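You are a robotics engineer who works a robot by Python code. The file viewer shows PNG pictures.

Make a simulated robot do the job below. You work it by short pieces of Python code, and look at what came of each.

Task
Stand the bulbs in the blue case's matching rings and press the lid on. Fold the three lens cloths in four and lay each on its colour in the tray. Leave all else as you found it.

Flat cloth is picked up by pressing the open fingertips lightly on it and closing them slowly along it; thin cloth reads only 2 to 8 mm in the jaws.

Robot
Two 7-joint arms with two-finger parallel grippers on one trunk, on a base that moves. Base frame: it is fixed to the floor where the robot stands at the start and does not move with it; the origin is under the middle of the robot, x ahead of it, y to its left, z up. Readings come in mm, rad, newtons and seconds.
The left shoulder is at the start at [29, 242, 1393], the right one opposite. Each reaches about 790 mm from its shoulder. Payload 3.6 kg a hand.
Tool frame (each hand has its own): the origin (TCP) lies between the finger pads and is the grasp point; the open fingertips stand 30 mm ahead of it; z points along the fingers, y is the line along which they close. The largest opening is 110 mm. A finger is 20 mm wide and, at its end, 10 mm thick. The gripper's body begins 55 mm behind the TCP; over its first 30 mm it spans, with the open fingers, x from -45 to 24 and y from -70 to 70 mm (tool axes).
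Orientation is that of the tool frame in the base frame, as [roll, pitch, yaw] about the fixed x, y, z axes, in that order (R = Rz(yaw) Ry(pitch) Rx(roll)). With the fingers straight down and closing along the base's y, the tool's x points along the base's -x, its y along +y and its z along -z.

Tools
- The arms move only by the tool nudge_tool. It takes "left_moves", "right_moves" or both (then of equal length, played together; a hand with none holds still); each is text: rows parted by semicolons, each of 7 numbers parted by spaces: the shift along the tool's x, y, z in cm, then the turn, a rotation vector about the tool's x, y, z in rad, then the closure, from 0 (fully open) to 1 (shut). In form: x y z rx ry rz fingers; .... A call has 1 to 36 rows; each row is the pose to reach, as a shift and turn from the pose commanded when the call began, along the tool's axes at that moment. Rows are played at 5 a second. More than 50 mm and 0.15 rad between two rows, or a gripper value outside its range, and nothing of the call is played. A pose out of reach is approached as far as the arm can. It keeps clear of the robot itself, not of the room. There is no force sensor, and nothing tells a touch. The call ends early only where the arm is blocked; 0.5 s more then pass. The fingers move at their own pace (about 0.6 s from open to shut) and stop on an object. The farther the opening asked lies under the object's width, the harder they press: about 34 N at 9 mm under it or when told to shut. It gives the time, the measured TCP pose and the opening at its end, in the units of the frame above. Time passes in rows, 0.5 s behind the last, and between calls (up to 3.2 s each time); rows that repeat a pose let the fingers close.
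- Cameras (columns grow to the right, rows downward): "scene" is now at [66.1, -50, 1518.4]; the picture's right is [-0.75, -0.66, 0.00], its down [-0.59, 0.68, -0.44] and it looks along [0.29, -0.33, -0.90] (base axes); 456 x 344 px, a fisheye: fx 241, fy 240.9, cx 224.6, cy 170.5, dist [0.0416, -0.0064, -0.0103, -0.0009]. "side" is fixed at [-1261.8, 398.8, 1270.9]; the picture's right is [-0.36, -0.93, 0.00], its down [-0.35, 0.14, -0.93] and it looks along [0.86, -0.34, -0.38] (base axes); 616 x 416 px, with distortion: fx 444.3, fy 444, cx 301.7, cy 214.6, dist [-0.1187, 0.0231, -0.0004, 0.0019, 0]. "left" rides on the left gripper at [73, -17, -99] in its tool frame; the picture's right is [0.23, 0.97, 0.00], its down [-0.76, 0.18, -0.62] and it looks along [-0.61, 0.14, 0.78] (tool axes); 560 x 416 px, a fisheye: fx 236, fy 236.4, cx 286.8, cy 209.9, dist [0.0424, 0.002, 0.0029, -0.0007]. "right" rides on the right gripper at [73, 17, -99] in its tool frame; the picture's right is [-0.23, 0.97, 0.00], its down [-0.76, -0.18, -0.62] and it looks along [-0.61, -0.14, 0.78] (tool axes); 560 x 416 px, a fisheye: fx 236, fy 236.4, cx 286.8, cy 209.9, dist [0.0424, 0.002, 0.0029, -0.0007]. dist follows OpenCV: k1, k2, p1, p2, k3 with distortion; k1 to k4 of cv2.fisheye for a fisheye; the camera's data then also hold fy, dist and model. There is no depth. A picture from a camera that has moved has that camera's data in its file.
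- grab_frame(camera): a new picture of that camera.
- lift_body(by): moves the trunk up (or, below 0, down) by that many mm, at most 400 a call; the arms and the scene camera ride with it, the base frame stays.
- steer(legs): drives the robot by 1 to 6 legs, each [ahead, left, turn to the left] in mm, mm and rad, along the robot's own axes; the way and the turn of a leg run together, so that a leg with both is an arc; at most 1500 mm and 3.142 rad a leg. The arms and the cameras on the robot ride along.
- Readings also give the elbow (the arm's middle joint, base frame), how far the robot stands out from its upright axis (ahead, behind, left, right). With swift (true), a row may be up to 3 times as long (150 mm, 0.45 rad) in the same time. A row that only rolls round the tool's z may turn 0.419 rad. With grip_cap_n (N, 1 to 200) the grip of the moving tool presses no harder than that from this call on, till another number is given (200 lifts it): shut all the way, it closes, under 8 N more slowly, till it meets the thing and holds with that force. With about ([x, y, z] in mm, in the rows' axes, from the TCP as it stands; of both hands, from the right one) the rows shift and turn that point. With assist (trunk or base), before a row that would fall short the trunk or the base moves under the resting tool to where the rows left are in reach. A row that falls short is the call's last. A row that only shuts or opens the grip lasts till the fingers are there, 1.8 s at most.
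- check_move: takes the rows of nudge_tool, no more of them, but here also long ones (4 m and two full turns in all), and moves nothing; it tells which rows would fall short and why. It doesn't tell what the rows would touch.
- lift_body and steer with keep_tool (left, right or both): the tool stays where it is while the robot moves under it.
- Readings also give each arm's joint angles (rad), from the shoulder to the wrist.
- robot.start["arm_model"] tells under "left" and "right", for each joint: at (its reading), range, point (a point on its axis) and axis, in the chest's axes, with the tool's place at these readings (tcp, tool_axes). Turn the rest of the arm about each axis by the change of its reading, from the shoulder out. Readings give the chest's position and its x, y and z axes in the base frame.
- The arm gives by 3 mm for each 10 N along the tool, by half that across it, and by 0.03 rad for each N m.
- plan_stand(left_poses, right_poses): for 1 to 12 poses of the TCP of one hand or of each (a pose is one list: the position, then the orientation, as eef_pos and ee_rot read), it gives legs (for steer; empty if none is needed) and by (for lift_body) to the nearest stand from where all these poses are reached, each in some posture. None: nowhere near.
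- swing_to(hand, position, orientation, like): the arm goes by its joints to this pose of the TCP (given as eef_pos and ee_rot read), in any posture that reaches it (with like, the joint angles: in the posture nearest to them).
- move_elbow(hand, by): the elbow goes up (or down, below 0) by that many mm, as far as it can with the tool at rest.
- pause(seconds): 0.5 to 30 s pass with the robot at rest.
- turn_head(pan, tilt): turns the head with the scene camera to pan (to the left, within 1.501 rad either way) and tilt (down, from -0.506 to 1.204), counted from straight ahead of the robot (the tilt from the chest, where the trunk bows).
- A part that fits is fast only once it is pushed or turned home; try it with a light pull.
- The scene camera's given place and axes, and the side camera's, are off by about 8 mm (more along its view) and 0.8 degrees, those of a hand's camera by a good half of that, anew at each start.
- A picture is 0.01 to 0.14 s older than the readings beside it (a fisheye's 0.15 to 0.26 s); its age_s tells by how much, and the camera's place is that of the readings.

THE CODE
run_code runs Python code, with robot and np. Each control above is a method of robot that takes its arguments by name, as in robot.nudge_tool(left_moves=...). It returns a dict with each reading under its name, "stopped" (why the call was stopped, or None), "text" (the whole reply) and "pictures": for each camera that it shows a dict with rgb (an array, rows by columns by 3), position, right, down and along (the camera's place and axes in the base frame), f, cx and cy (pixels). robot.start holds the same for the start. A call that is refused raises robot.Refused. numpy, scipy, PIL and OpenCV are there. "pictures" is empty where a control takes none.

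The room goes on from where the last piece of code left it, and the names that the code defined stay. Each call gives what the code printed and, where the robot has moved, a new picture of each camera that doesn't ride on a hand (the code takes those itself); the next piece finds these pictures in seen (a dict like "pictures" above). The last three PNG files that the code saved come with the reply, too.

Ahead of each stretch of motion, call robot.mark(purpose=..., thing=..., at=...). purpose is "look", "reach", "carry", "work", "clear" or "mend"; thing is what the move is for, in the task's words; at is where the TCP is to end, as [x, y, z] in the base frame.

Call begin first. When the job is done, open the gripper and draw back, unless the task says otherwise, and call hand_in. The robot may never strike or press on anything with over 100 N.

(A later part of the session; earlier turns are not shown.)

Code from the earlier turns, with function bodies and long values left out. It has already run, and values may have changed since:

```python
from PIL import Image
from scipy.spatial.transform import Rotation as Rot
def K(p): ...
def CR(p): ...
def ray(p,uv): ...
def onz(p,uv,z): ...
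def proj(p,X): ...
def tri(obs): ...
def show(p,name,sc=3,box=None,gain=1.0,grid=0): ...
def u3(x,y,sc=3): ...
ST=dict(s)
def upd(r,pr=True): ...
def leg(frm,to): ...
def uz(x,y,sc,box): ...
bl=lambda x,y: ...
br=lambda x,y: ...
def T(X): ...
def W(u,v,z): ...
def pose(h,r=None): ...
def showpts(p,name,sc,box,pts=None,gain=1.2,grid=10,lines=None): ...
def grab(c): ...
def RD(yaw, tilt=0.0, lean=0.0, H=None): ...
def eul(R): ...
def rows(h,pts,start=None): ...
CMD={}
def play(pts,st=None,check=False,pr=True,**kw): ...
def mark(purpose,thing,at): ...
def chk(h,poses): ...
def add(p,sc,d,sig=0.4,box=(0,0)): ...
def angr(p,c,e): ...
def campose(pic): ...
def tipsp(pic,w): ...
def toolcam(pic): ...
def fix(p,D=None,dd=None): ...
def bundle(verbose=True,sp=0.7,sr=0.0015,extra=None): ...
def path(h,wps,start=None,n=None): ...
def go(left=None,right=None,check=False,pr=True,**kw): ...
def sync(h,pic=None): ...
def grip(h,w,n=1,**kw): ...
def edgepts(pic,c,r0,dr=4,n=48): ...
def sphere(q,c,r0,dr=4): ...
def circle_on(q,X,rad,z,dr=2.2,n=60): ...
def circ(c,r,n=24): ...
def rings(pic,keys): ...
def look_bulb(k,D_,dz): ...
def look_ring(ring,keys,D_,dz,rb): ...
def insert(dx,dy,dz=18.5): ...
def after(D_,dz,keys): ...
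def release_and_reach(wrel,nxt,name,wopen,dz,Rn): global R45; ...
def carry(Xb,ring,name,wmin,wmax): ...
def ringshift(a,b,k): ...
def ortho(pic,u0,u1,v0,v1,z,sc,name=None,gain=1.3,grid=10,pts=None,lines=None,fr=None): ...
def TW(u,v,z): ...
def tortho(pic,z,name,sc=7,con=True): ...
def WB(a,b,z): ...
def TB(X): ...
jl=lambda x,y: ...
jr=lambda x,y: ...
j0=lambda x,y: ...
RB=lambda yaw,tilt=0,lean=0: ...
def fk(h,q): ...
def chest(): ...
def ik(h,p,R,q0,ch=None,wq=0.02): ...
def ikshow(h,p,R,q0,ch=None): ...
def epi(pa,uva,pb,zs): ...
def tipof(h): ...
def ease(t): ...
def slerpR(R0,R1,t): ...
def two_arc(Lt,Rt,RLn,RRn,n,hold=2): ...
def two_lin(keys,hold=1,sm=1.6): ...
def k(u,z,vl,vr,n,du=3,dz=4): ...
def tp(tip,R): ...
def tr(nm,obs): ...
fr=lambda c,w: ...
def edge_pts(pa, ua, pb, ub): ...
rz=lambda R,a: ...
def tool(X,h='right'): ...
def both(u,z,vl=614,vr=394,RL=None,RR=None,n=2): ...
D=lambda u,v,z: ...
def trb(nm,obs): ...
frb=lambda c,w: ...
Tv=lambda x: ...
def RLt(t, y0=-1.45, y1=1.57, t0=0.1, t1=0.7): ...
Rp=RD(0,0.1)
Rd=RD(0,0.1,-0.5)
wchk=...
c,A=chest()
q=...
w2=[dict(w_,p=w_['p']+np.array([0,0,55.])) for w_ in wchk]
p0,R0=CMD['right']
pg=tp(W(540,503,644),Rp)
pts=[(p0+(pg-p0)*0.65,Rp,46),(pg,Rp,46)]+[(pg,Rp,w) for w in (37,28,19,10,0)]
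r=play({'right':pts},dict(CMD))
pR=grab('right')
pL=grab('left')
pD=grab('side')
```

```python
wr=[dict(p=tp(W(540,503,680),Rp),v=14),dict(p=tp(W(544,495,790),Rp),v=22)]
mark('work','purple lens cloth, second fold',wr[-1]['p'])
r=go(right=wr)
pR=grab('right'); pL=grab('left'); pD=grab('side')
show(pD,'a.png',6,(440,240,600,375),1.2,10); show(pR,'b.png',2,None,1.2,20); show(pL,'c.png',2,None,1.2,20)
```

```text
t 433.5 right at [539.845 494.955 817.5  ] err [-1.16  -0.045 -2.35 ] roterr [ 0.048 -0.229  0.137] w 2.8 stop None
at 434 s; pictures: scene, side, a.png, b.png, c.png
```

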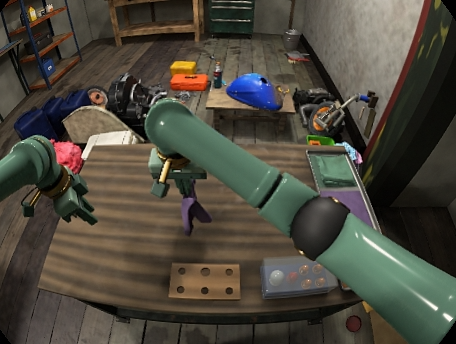

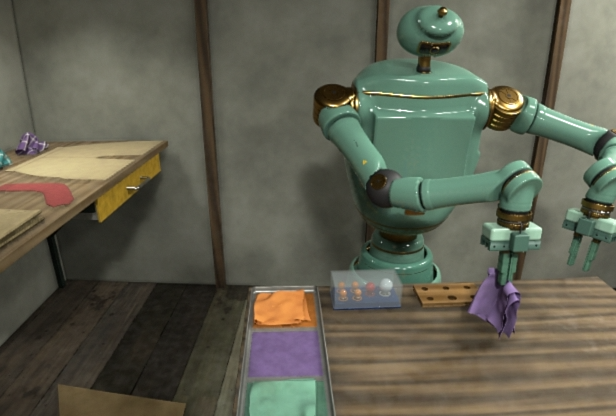

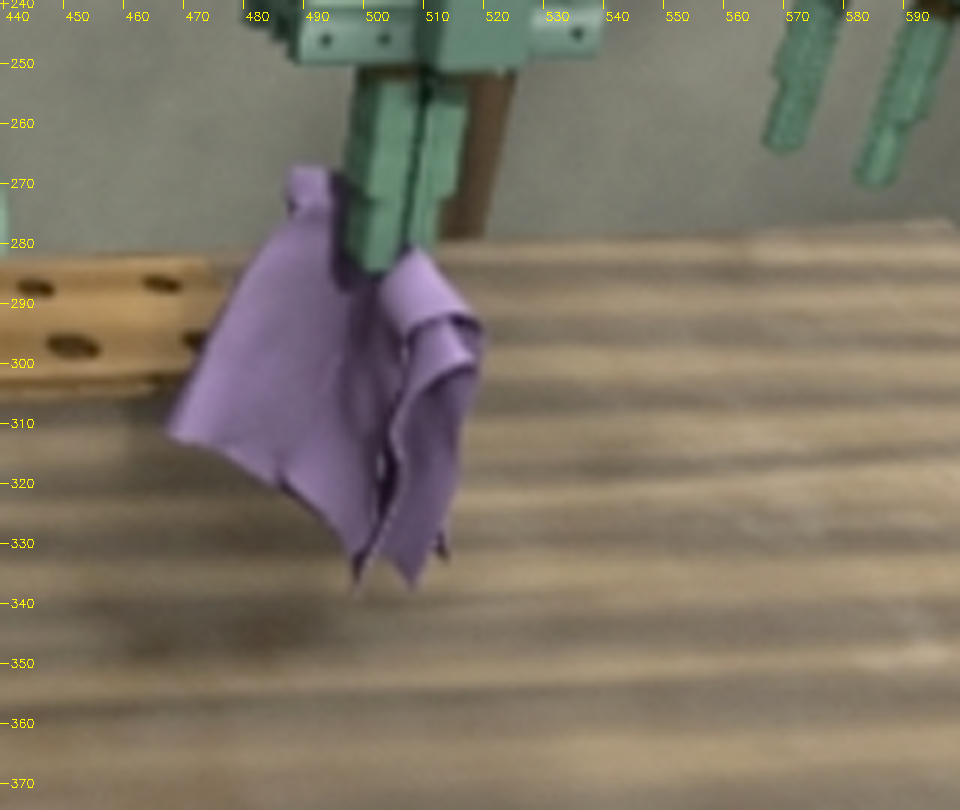

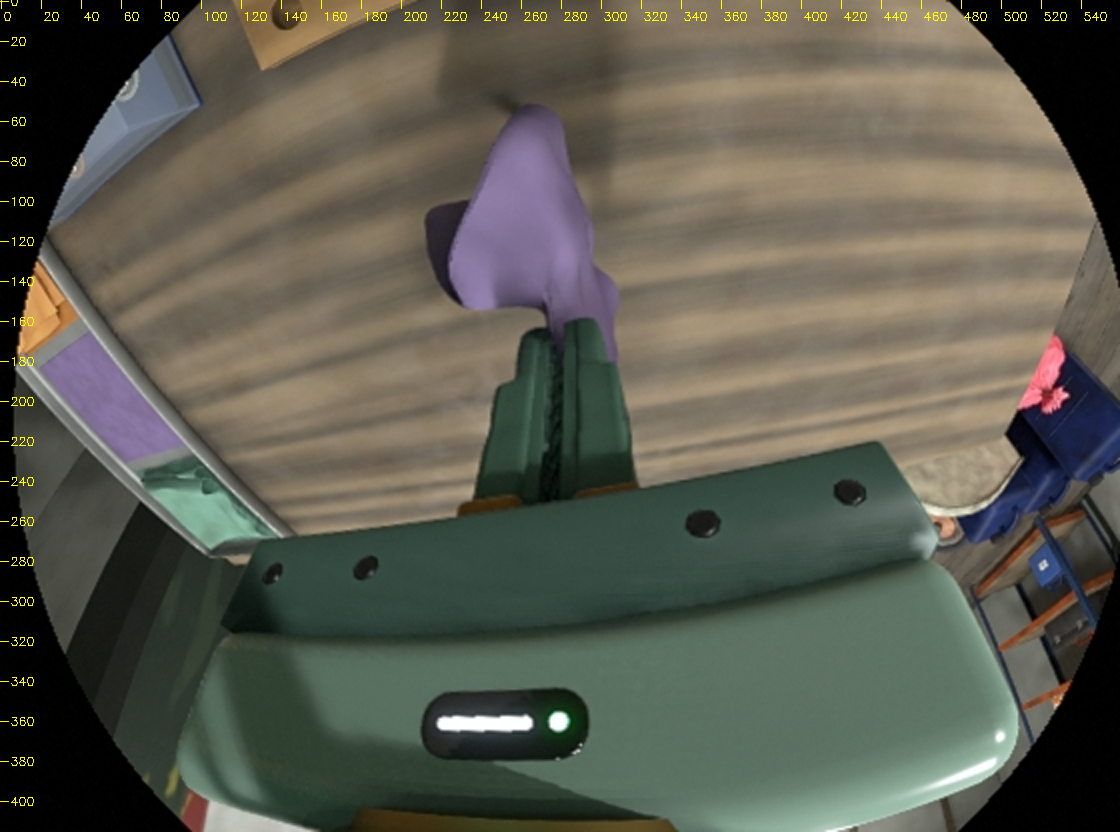

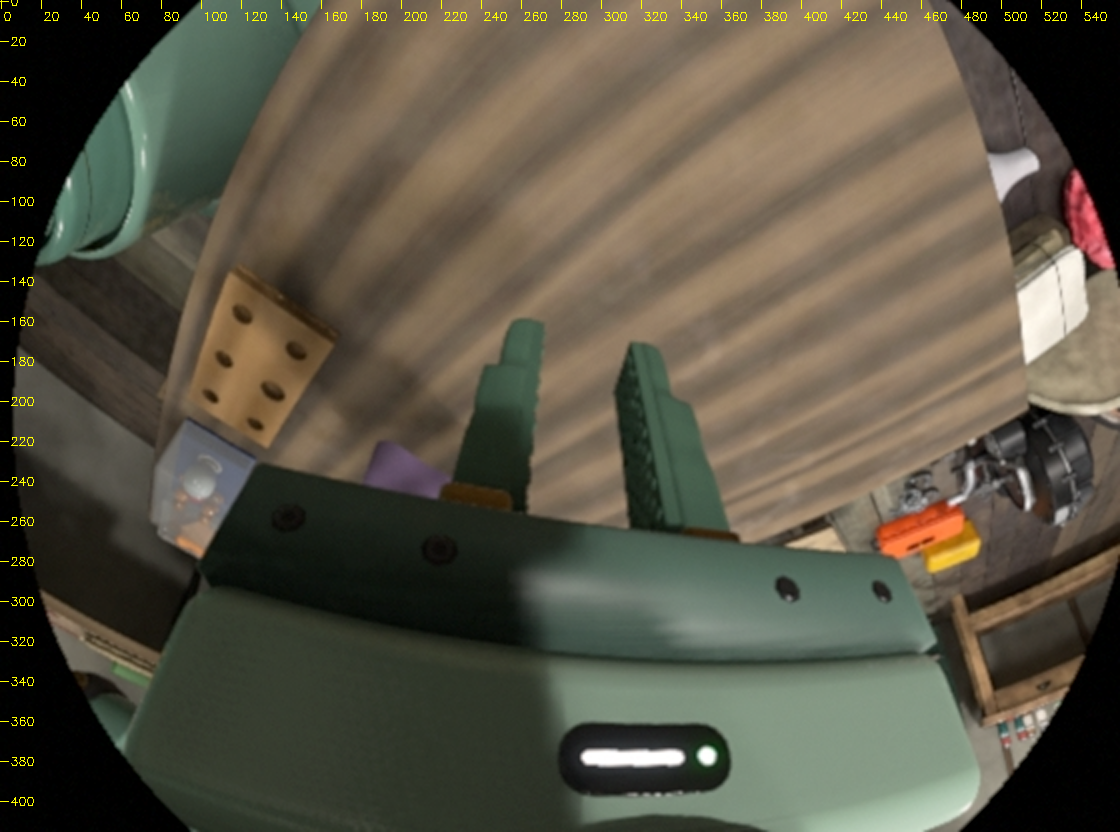

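```python
pS=grab('scene'); pR=grab('right'); pD=grab('side')
show(pS,'a.png',10,(160,170,230,250),1.6,10); show(pR,'b.png',5,(190,40,330,200),1.3,10); ortho(pS,300,860,-100,300,648,2,'c.png',1.2,20)
```

```text
at 435 s; pictures: a.png, b.png, c.png
```

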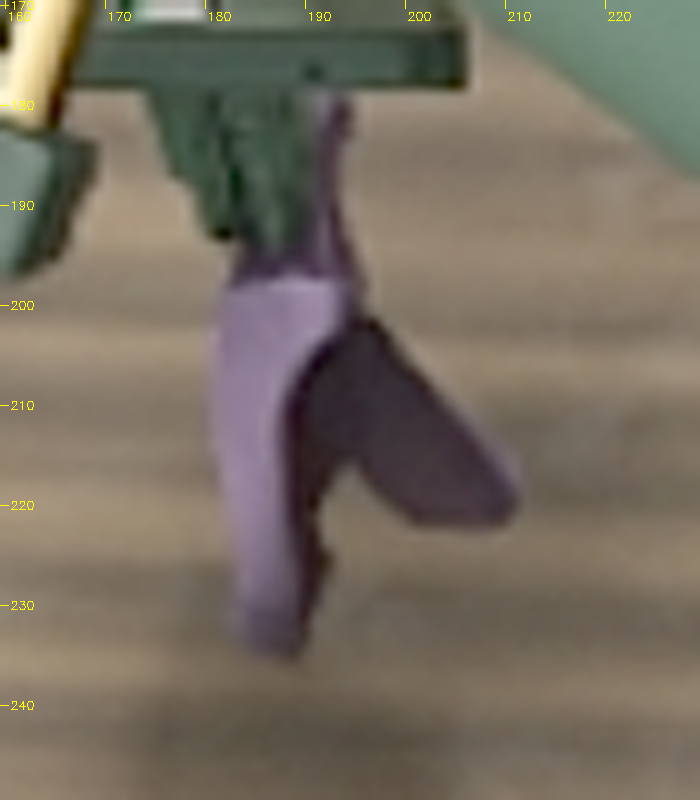

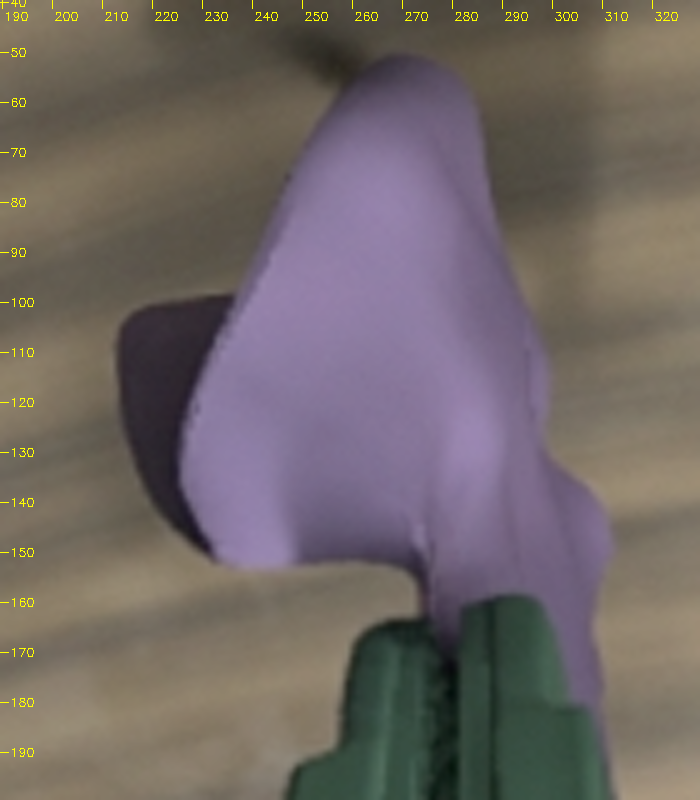

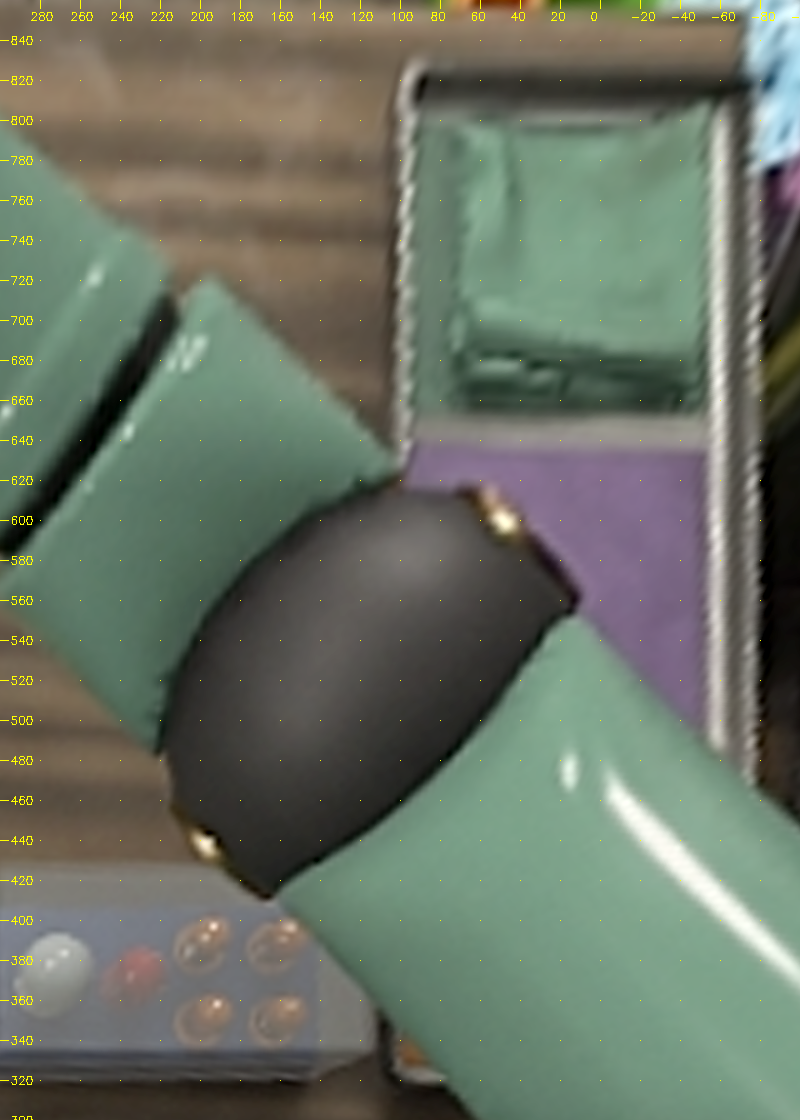

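```python
tr('R crease corner',[(fix(pS),(210.5,220)),(fix(pD),(468,312)),(fix(pR),(214,103))])
tr('L crease corner',[(fix(pS),(186,235)),(fix(pR),(270,51))])
tr('R crease corner b',[(fix(pS),(210.5,220)),(fix(pD),(468,312))])
tr('top near',[(fix(pS),(192,198)),(fix(pR),(235,151))])
for uv in [(499,338),(508,337),(514,333)]:
    print([T(onz(fix(pD),uv,z))[0].round() for z in (660,670,680)])
```

```text
R crease corner [513.084 438.077 694.789] [3.5 1.9 4. ]
L crease corner [479.73  499.861 680.459] [0.3 0.3]
R crease corner b [516.455 437.357 695.944] [1. 1.]
top near [514.916 474.288 795.448] [1.4 1.4]
[array([570., 495., 660.]), array([583., 488., 670.]), array([595., 480., 680.])]
[array([569., 517., 660.]), array([581., 509., 670.]), array([594., 501., 680.])]
[array([556., 538., 660.]), array([569., 530., 670.]), array([581., 521., 680.])]
at 435 s; pictures: none, as the robot has not moved
```

```python
wr=[dict(p=tp(W(558,370,772),Rd),R=Rd,v=34,om=0.13),dict(p=tp(W(563,260,738),Rd),v=30),dict(p=tp(W(563,150,712),Rd),v=26)]
r=go(right=wr,check=True)
if 'every row' in r['text']:
    mark('carry','purple lens cloth, to the purple field',tp(W(562,-27,666),Rd))
    r=go(right=wr)
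    pR=grab('right'); pS=grab('scene'); pD=grab('side')
    show(pD,'a.png',6,(270,270,430,390),1.2,10); show(pR,'b.png',2,None,1.2,20); ortho(pR,440,700,60,340,655,3,'c.png',1.2,20)
```

```text
14 rows: every row is in reach
t 437.8 right at [558.971 137.073 736.4  ] err [-1.401  1.456 -1.796] roterr [ 0.031 -0.089  0.043] w 2.8 stop None
at 438 s; pictures: scene, side, a.png, b.png, c.png
```

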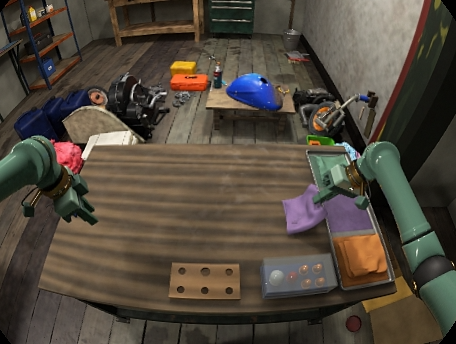

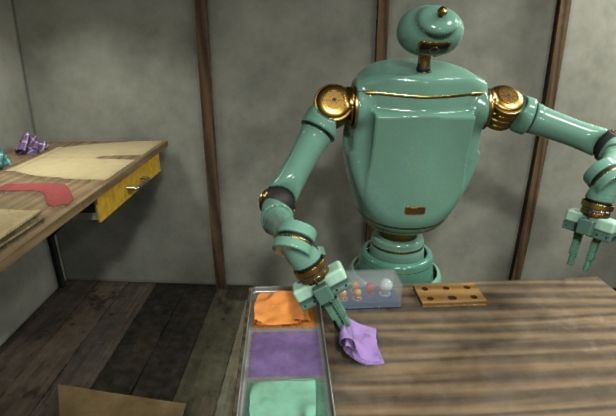

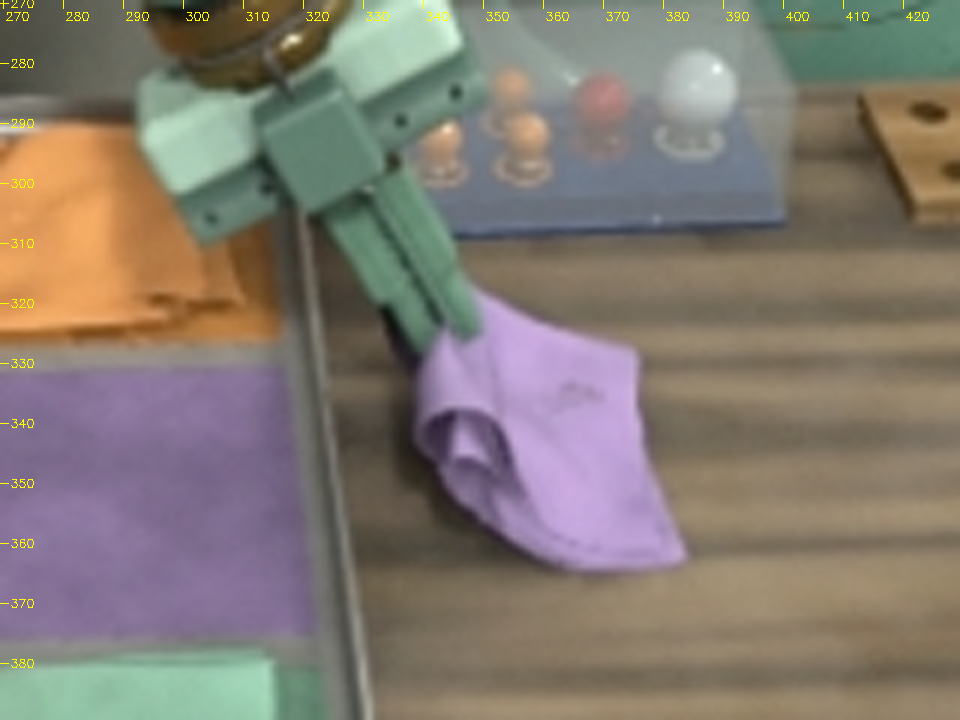

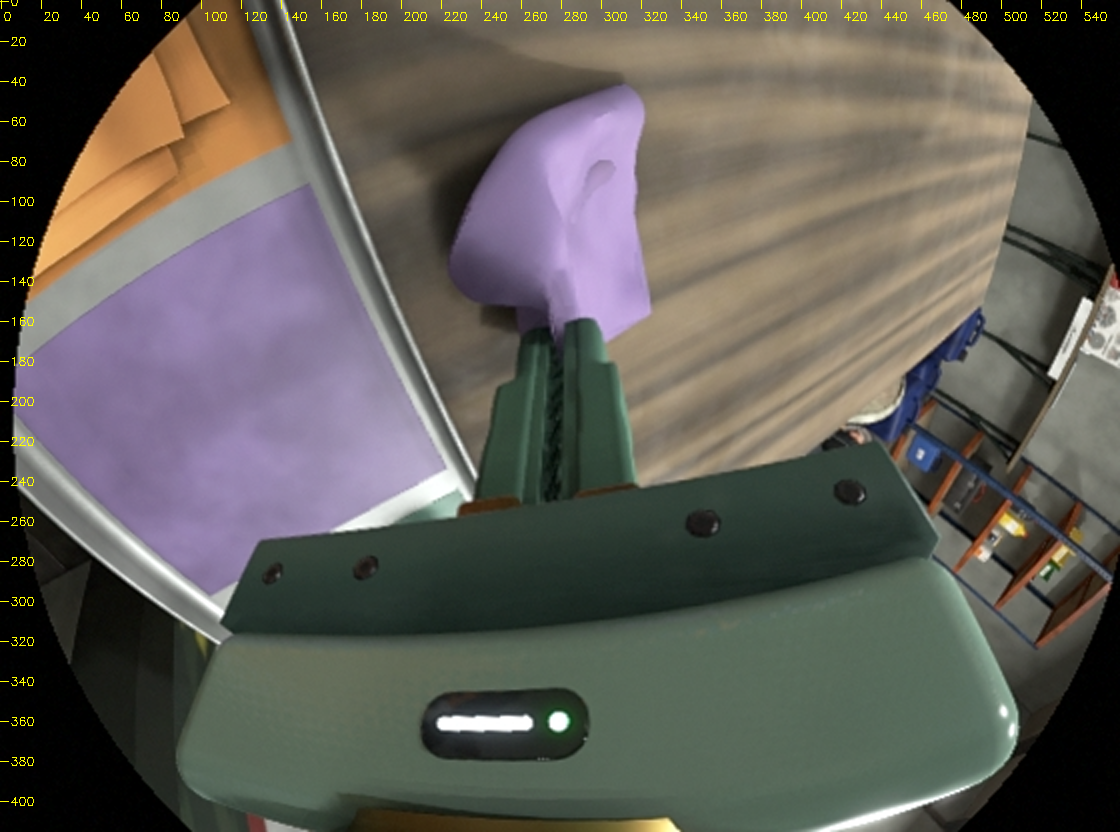

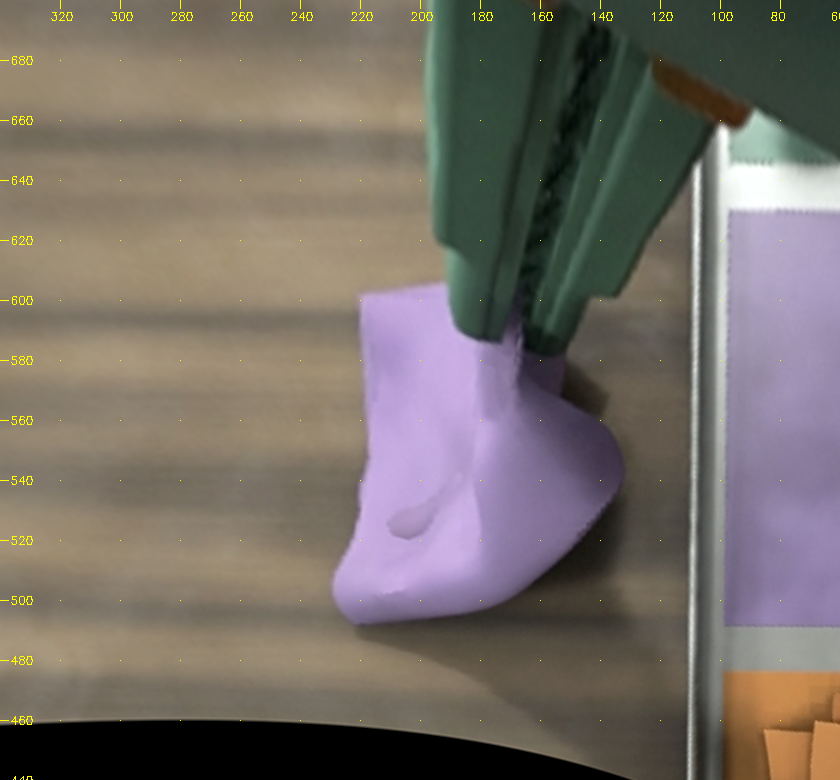

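```python
wr=[dict(p=tp(W(569,60,690),Rd),R=Rd,v=22),dict(p=tp(W(570,5,678),Rd),v=18),dict(p=tp(W(570,-25,667),Rd),v=14)]
r=go(right=wr,check=True)
if 'every row' in r['text']:
    mark('carry','purple lens cloth, to the purple field',wr[-1]['p'])
    r=go(right=wr)
    pR=grab('right'); pS=grab('scene'); pD=grab('side')
    show(pD,'a.png',8,(220,290,350,400),1.2,10); show(pR,'b.png',2,None,1.2,20); ortho(pR,450,680,-90,140,655,4,'c.png',1.2,20)
```

```text
12 rows: every row is in reach
t 440.4 right at [566.972 -39.282 692.4  ] err [-0.4    0.101 -0.796] roterr [ 0.037 -0.116  0.093] w 2.8 stop None
at 440 s; pictures: scene, side, a.png, b.png, c.png
```

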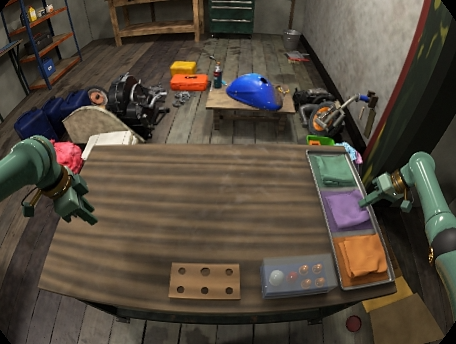

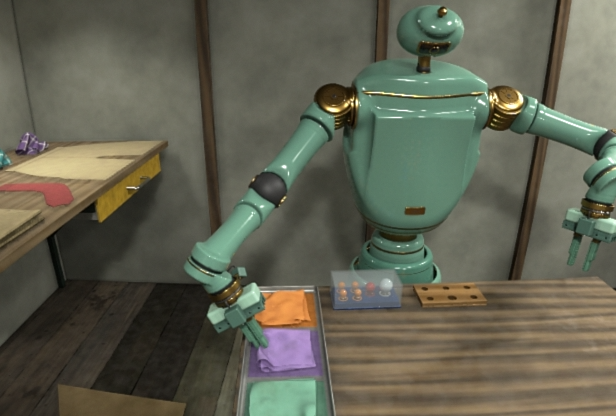

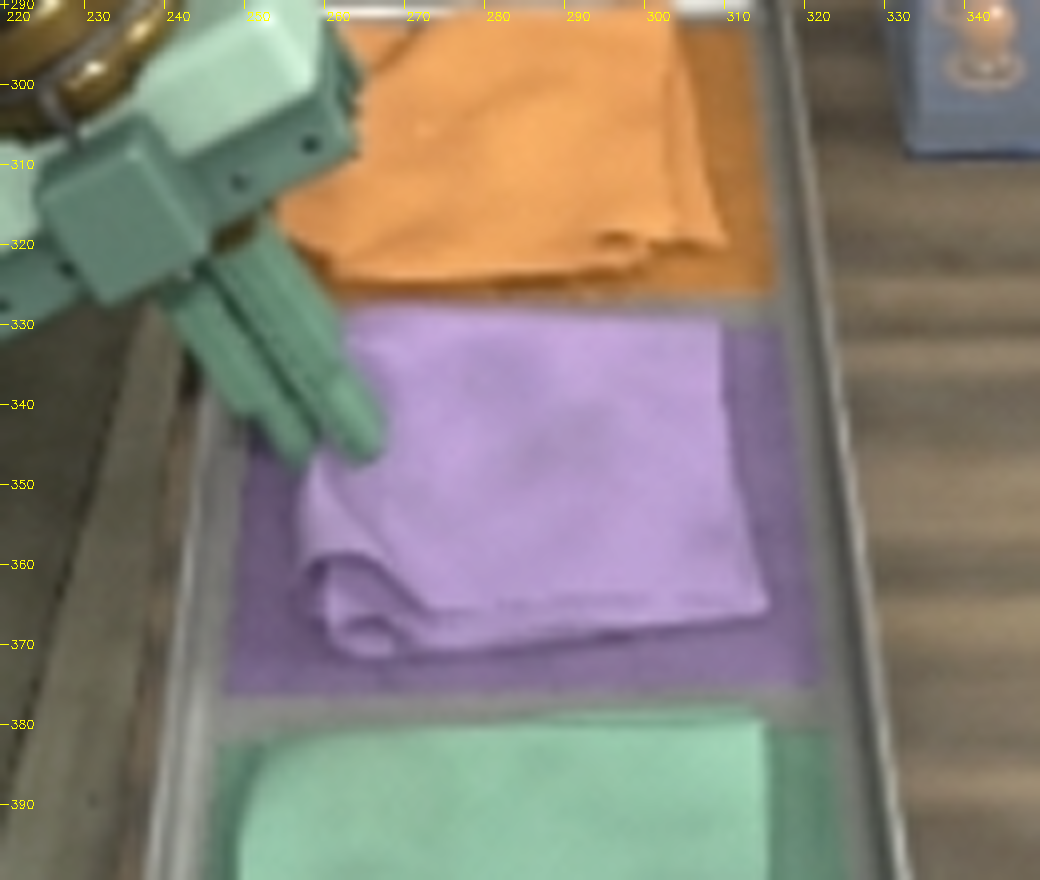

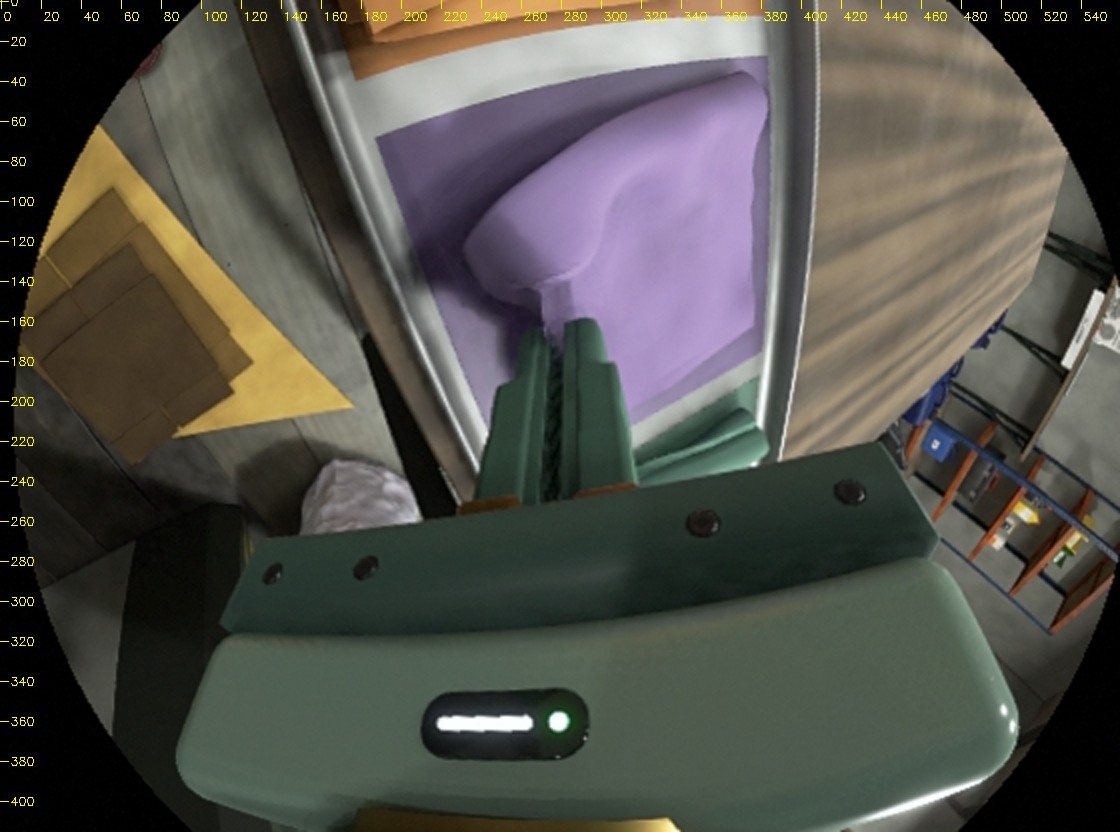

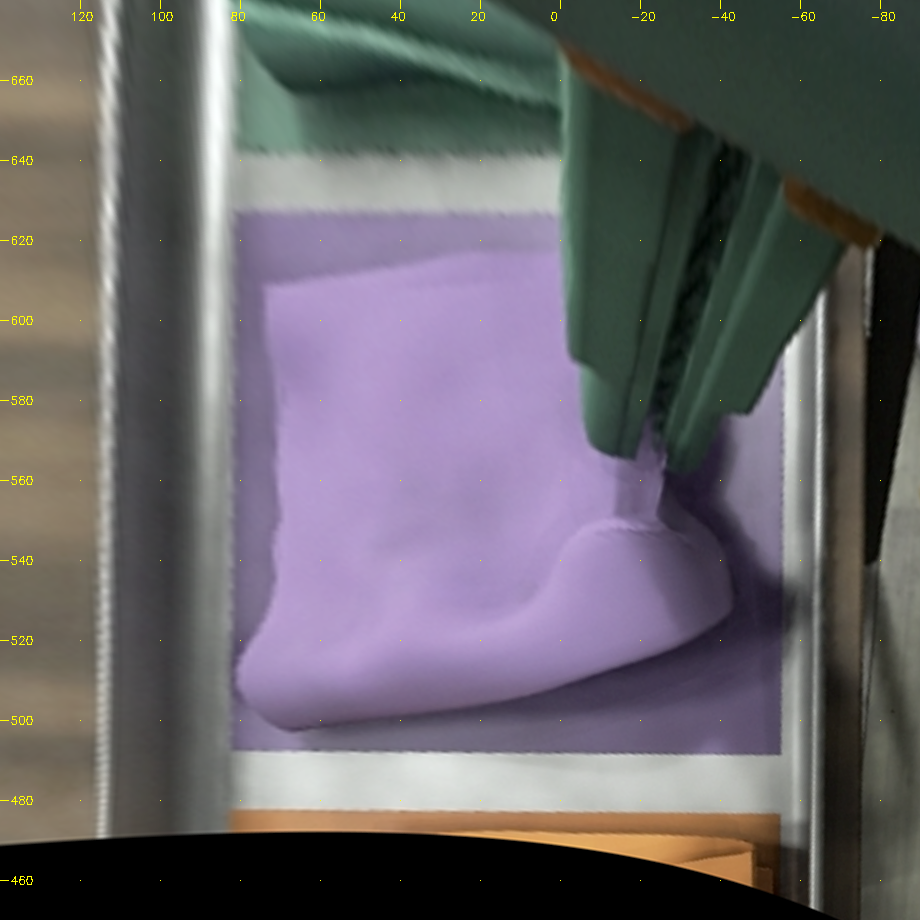

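```python
p0,R0=CMD['right']
mark('clear','purple lens cloth',tp(W(560,-55,770),Rd))
pts=[(p0,R0,20)]
pa=p0-R0[:,2]*14; pb=p0-R0[:,2]*36; pc=pb+D(-4,-6,34); pd_=pb+D(-10,-10,68)
pts+=[(pa,R0,20),(pb,R0,20),(pc,R0,30),(pd_,R0,40)]
r=play({'right':pts},dict(CMD))
pR=grab('right'); pS=grab('scene'); pD=grab('side')
show(pD,'a.png',8,(220,280,350,416),1.2,10); show(pR,'b.png',2,None,1.2,20); ortho(pR,450,680,-90,140,652,4,'c.png',1.2,20)
```

```text
t 442.7 right at [553.77  -68.882 792.8  ] err [-0.447 -2.24   0.169] roterr [ 0.1   -0.194  0.116] w 39.7 stop None
at 443 s; pictures: scene, side, a.png, b.png, c.png
```

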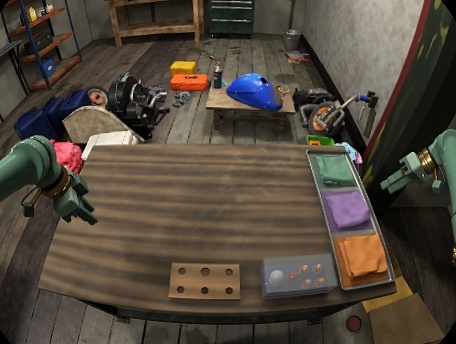

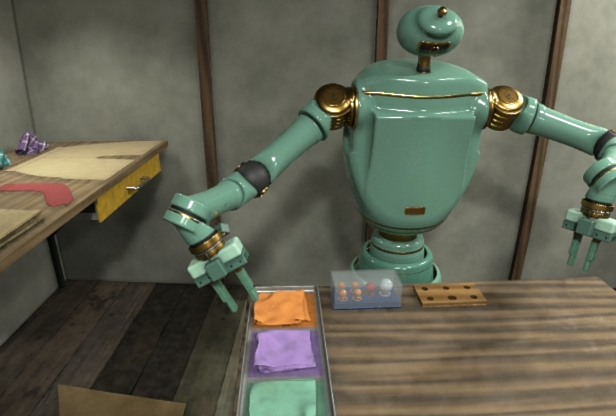

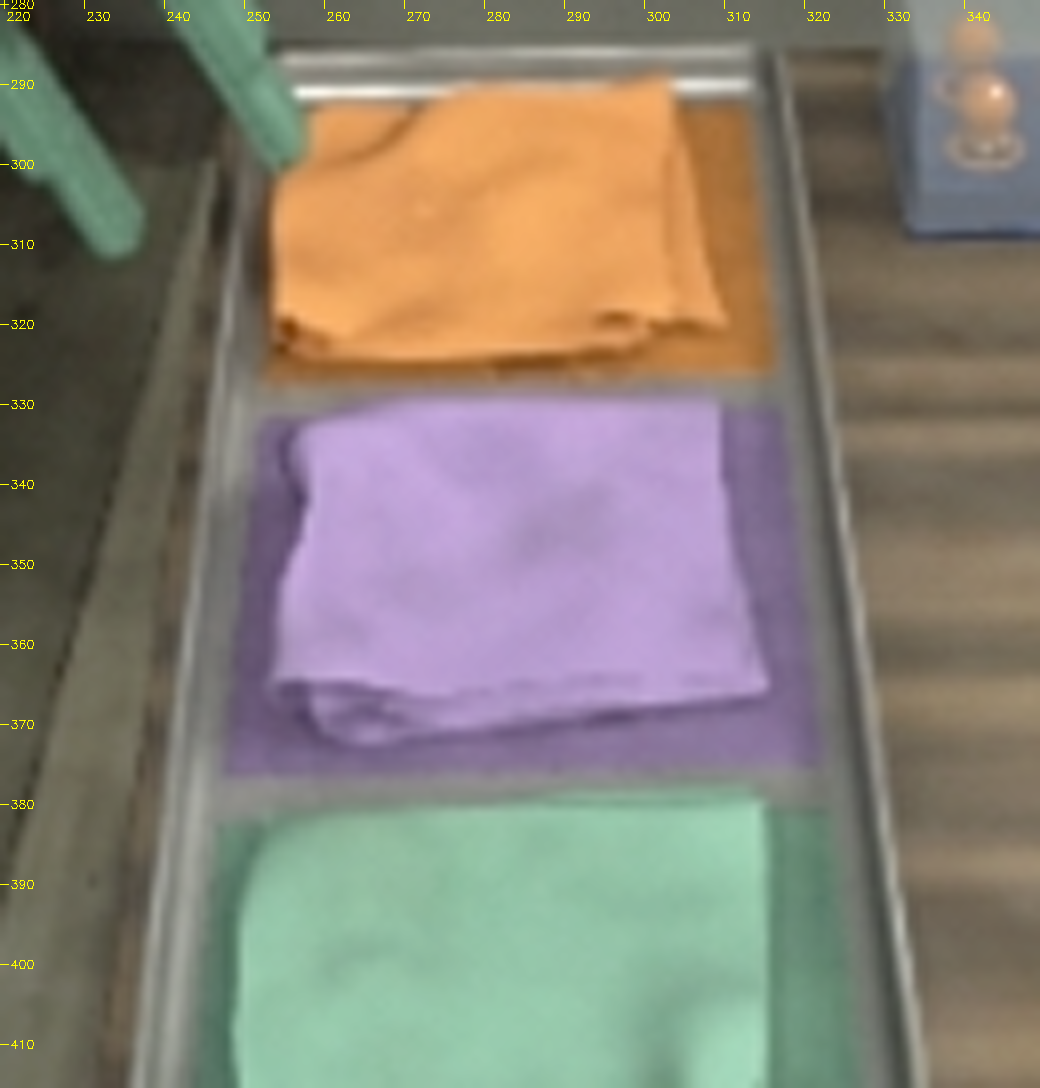

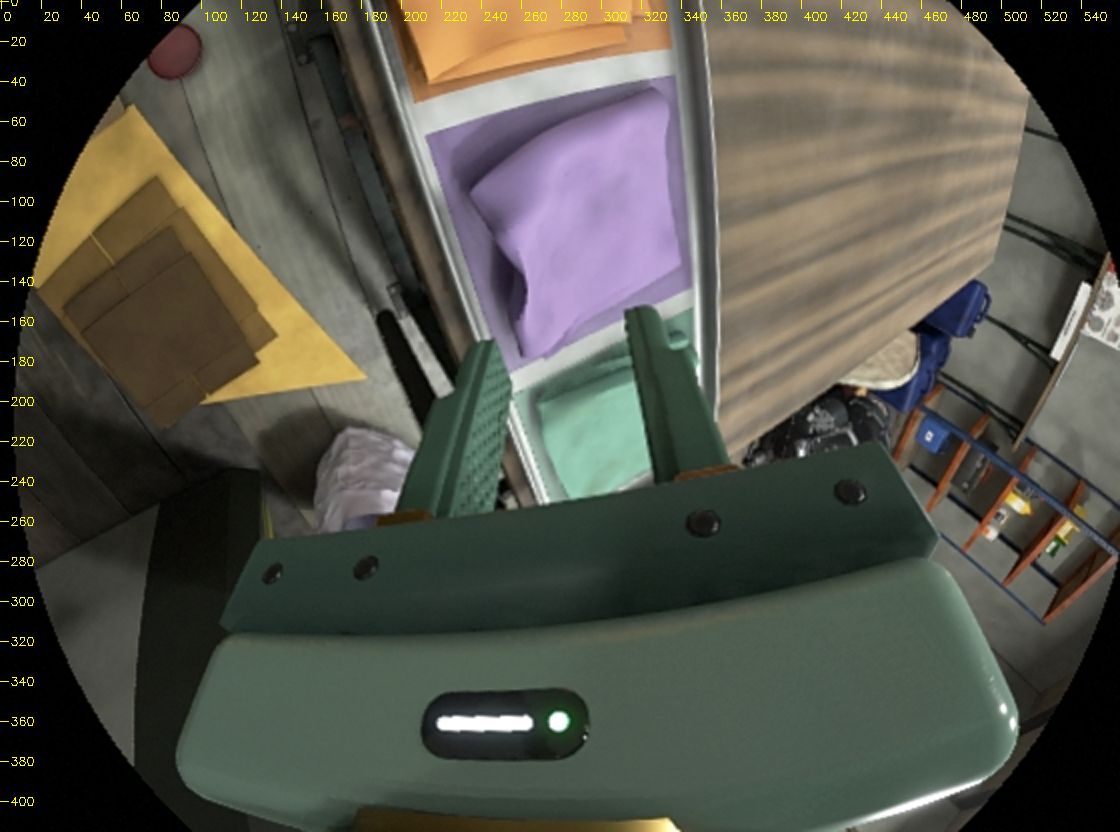

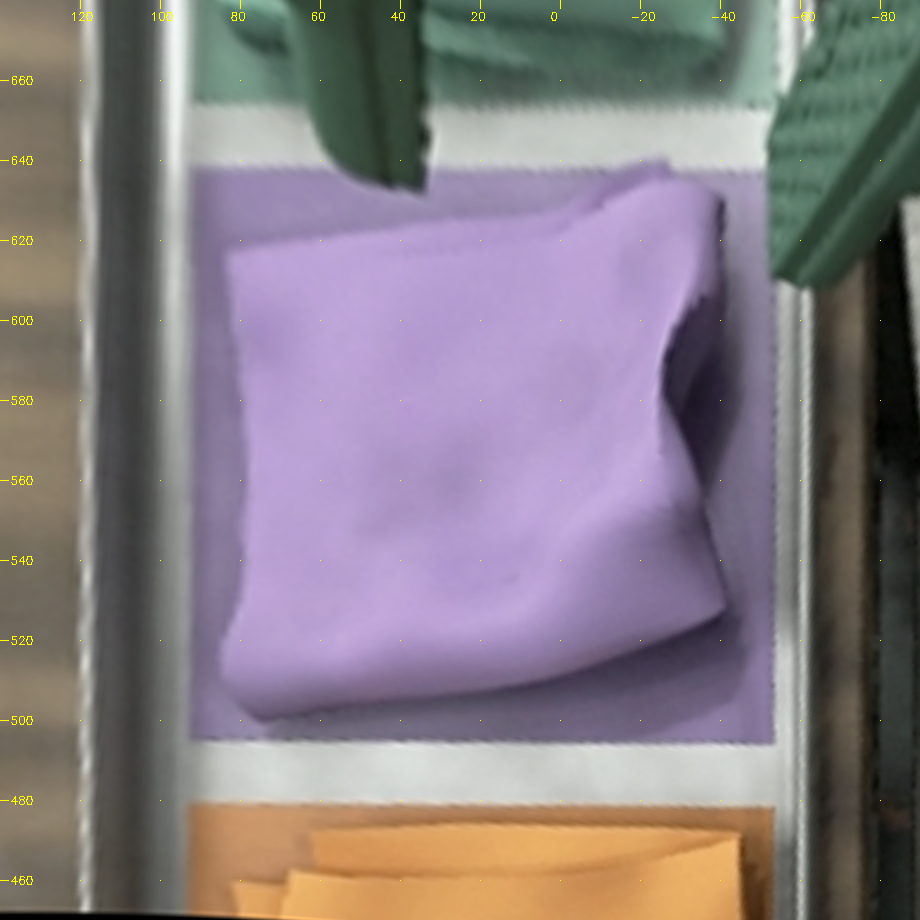

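```python
pR=grab('right'); pS=grab('scene'); pD=grab('side'); pL=grab('left')
show(pS,'a.png',7,(290,140,400,295),1.3,10); show(pR,'b.png',6,(205,25,360,195),1.0,10); show(pL,'c.png',2,None,1.2,20)
```

```text
at 443 s; pictures: a.png, b.png, c.png
```

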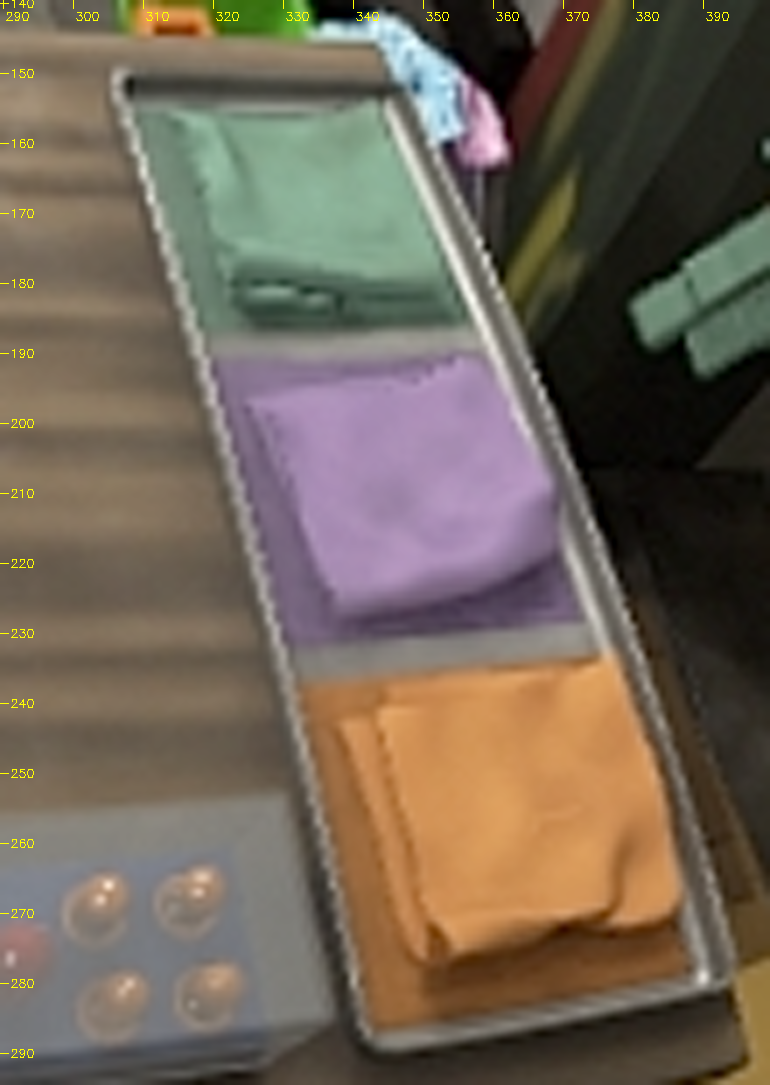

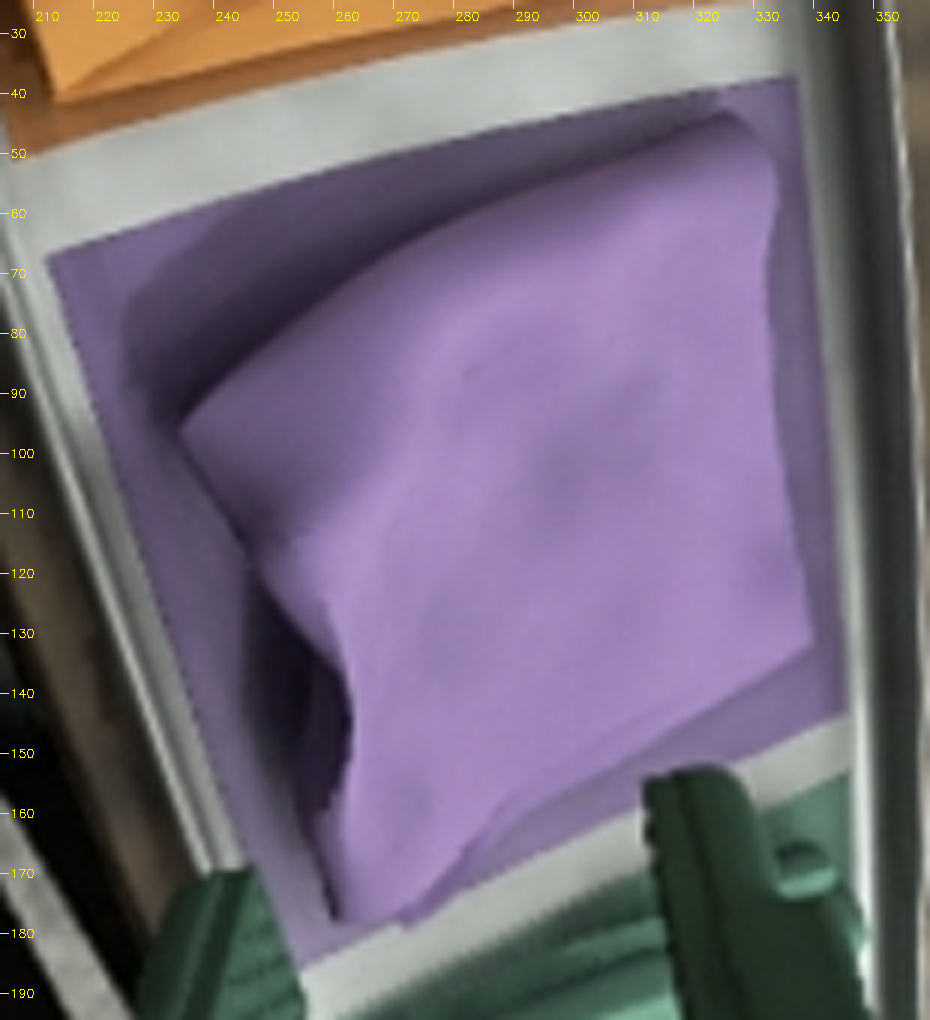

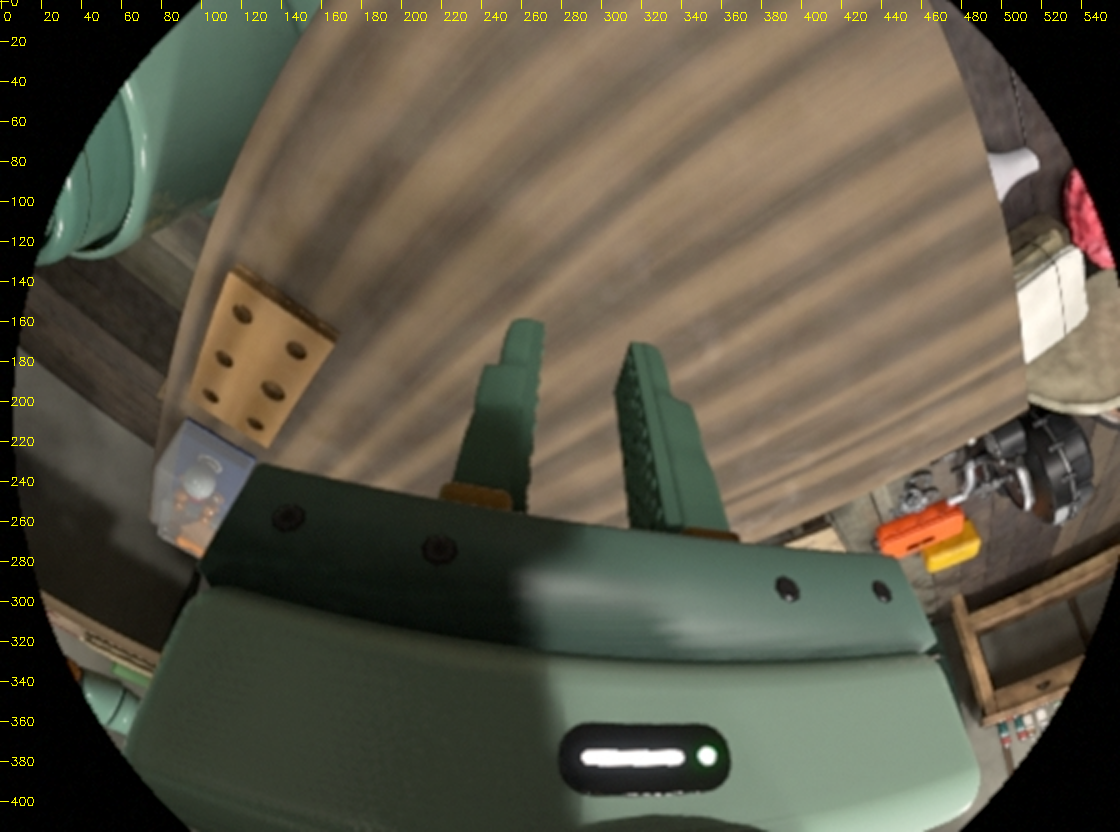

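```python
print('field corners')
tr('fNL',[(fix(pR),(337,37)),(fix(pS),(330,232.5)),(fix(pD),(317.5,330))])
tr('fFL',[(fix(pR),(345,143)),(fix(pS),(319.5,190.5)),(fix(pD),(322.5,375.5))])
tr('fNR',[(fix(pR),(212,67)),(fix(pS),(373,228)),(fix(pD),(251.5,331.5))])
tr('fFR',[(fix(pR),(254.5,185.5)),(fix(pD),(247,376.5))])
print('cloth')
tr('FL',[(fix(pR),(339.5,131.5)),(fix(pS),(325,196.5)),(fix(pD),(315.5,366))])
tr('NL',[(fix(pR),(332,51)),(fix(pS),(337,224)),(fix(pD),(309,330))])
tr('NR',[(fix(pR),(234,96)),(fix(pS),(369,215)),(fix(pD),(254.5,335))])
tr('FR',[(fix(pR),(260,177)),(fix(pS),(358,191)),(fix(pD),(253.5,365))])
import cv2
def enh(p,name,sc,box):
    x0,y0,x1,y1=box; im=p['rgb'][y0:y1,x0:x1].astype(np.float32); g=im.mean(2)
    g=cv2.resize(g,None,fx=sc,fy=sc,interpolation=cv2.INTER_CUBIC)
    cl=cv2.createCLAHE(4.0,(4,4)).apply(np.clip(g,0,255).astype(np.uint8)); Image.fromarray(cl).save(name)
def avg(cam,n=8):
    ps=[grab(cam) for _ in range(n)]; p=dict(ps[-1]); p['rgb']=np.mean([q['rgb'] for q in ps],0); return p
aR,aD,aS=avg('right'),avg('side'),avg('scene')
enh(aR,'a.png',6,(205,25,360,195)); enh(aD,'b.png',11,(240,320,330,385)); enh(aS,'c.png',14,(315,182,380,240))
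```

```text
field corners
fNL [492.83   97.289 645.415] [2.6 2.4 0.6]
fFL [641.316  94.852 646.122] [0.8 1.9 1.6]
fNR [492.371 -53.698 646.706] [2.1 1.8 0.7]
fFR [640.026 -52.489 647.457] [2.9 2.9]
cloth
FL [616.29   83.017 649.265] [1.5 2.1 1.2]
NL [508.851  76.159 659.645] [0.2 0.9 0.9]
NR [526.684 -44.345 662.84 ] [1.7 1.8 0.7]
FR [623.287 -41.906 659.985] [1.  1.8 1.3]
at 443 s; pictures: a.png, b.png, c.png
```

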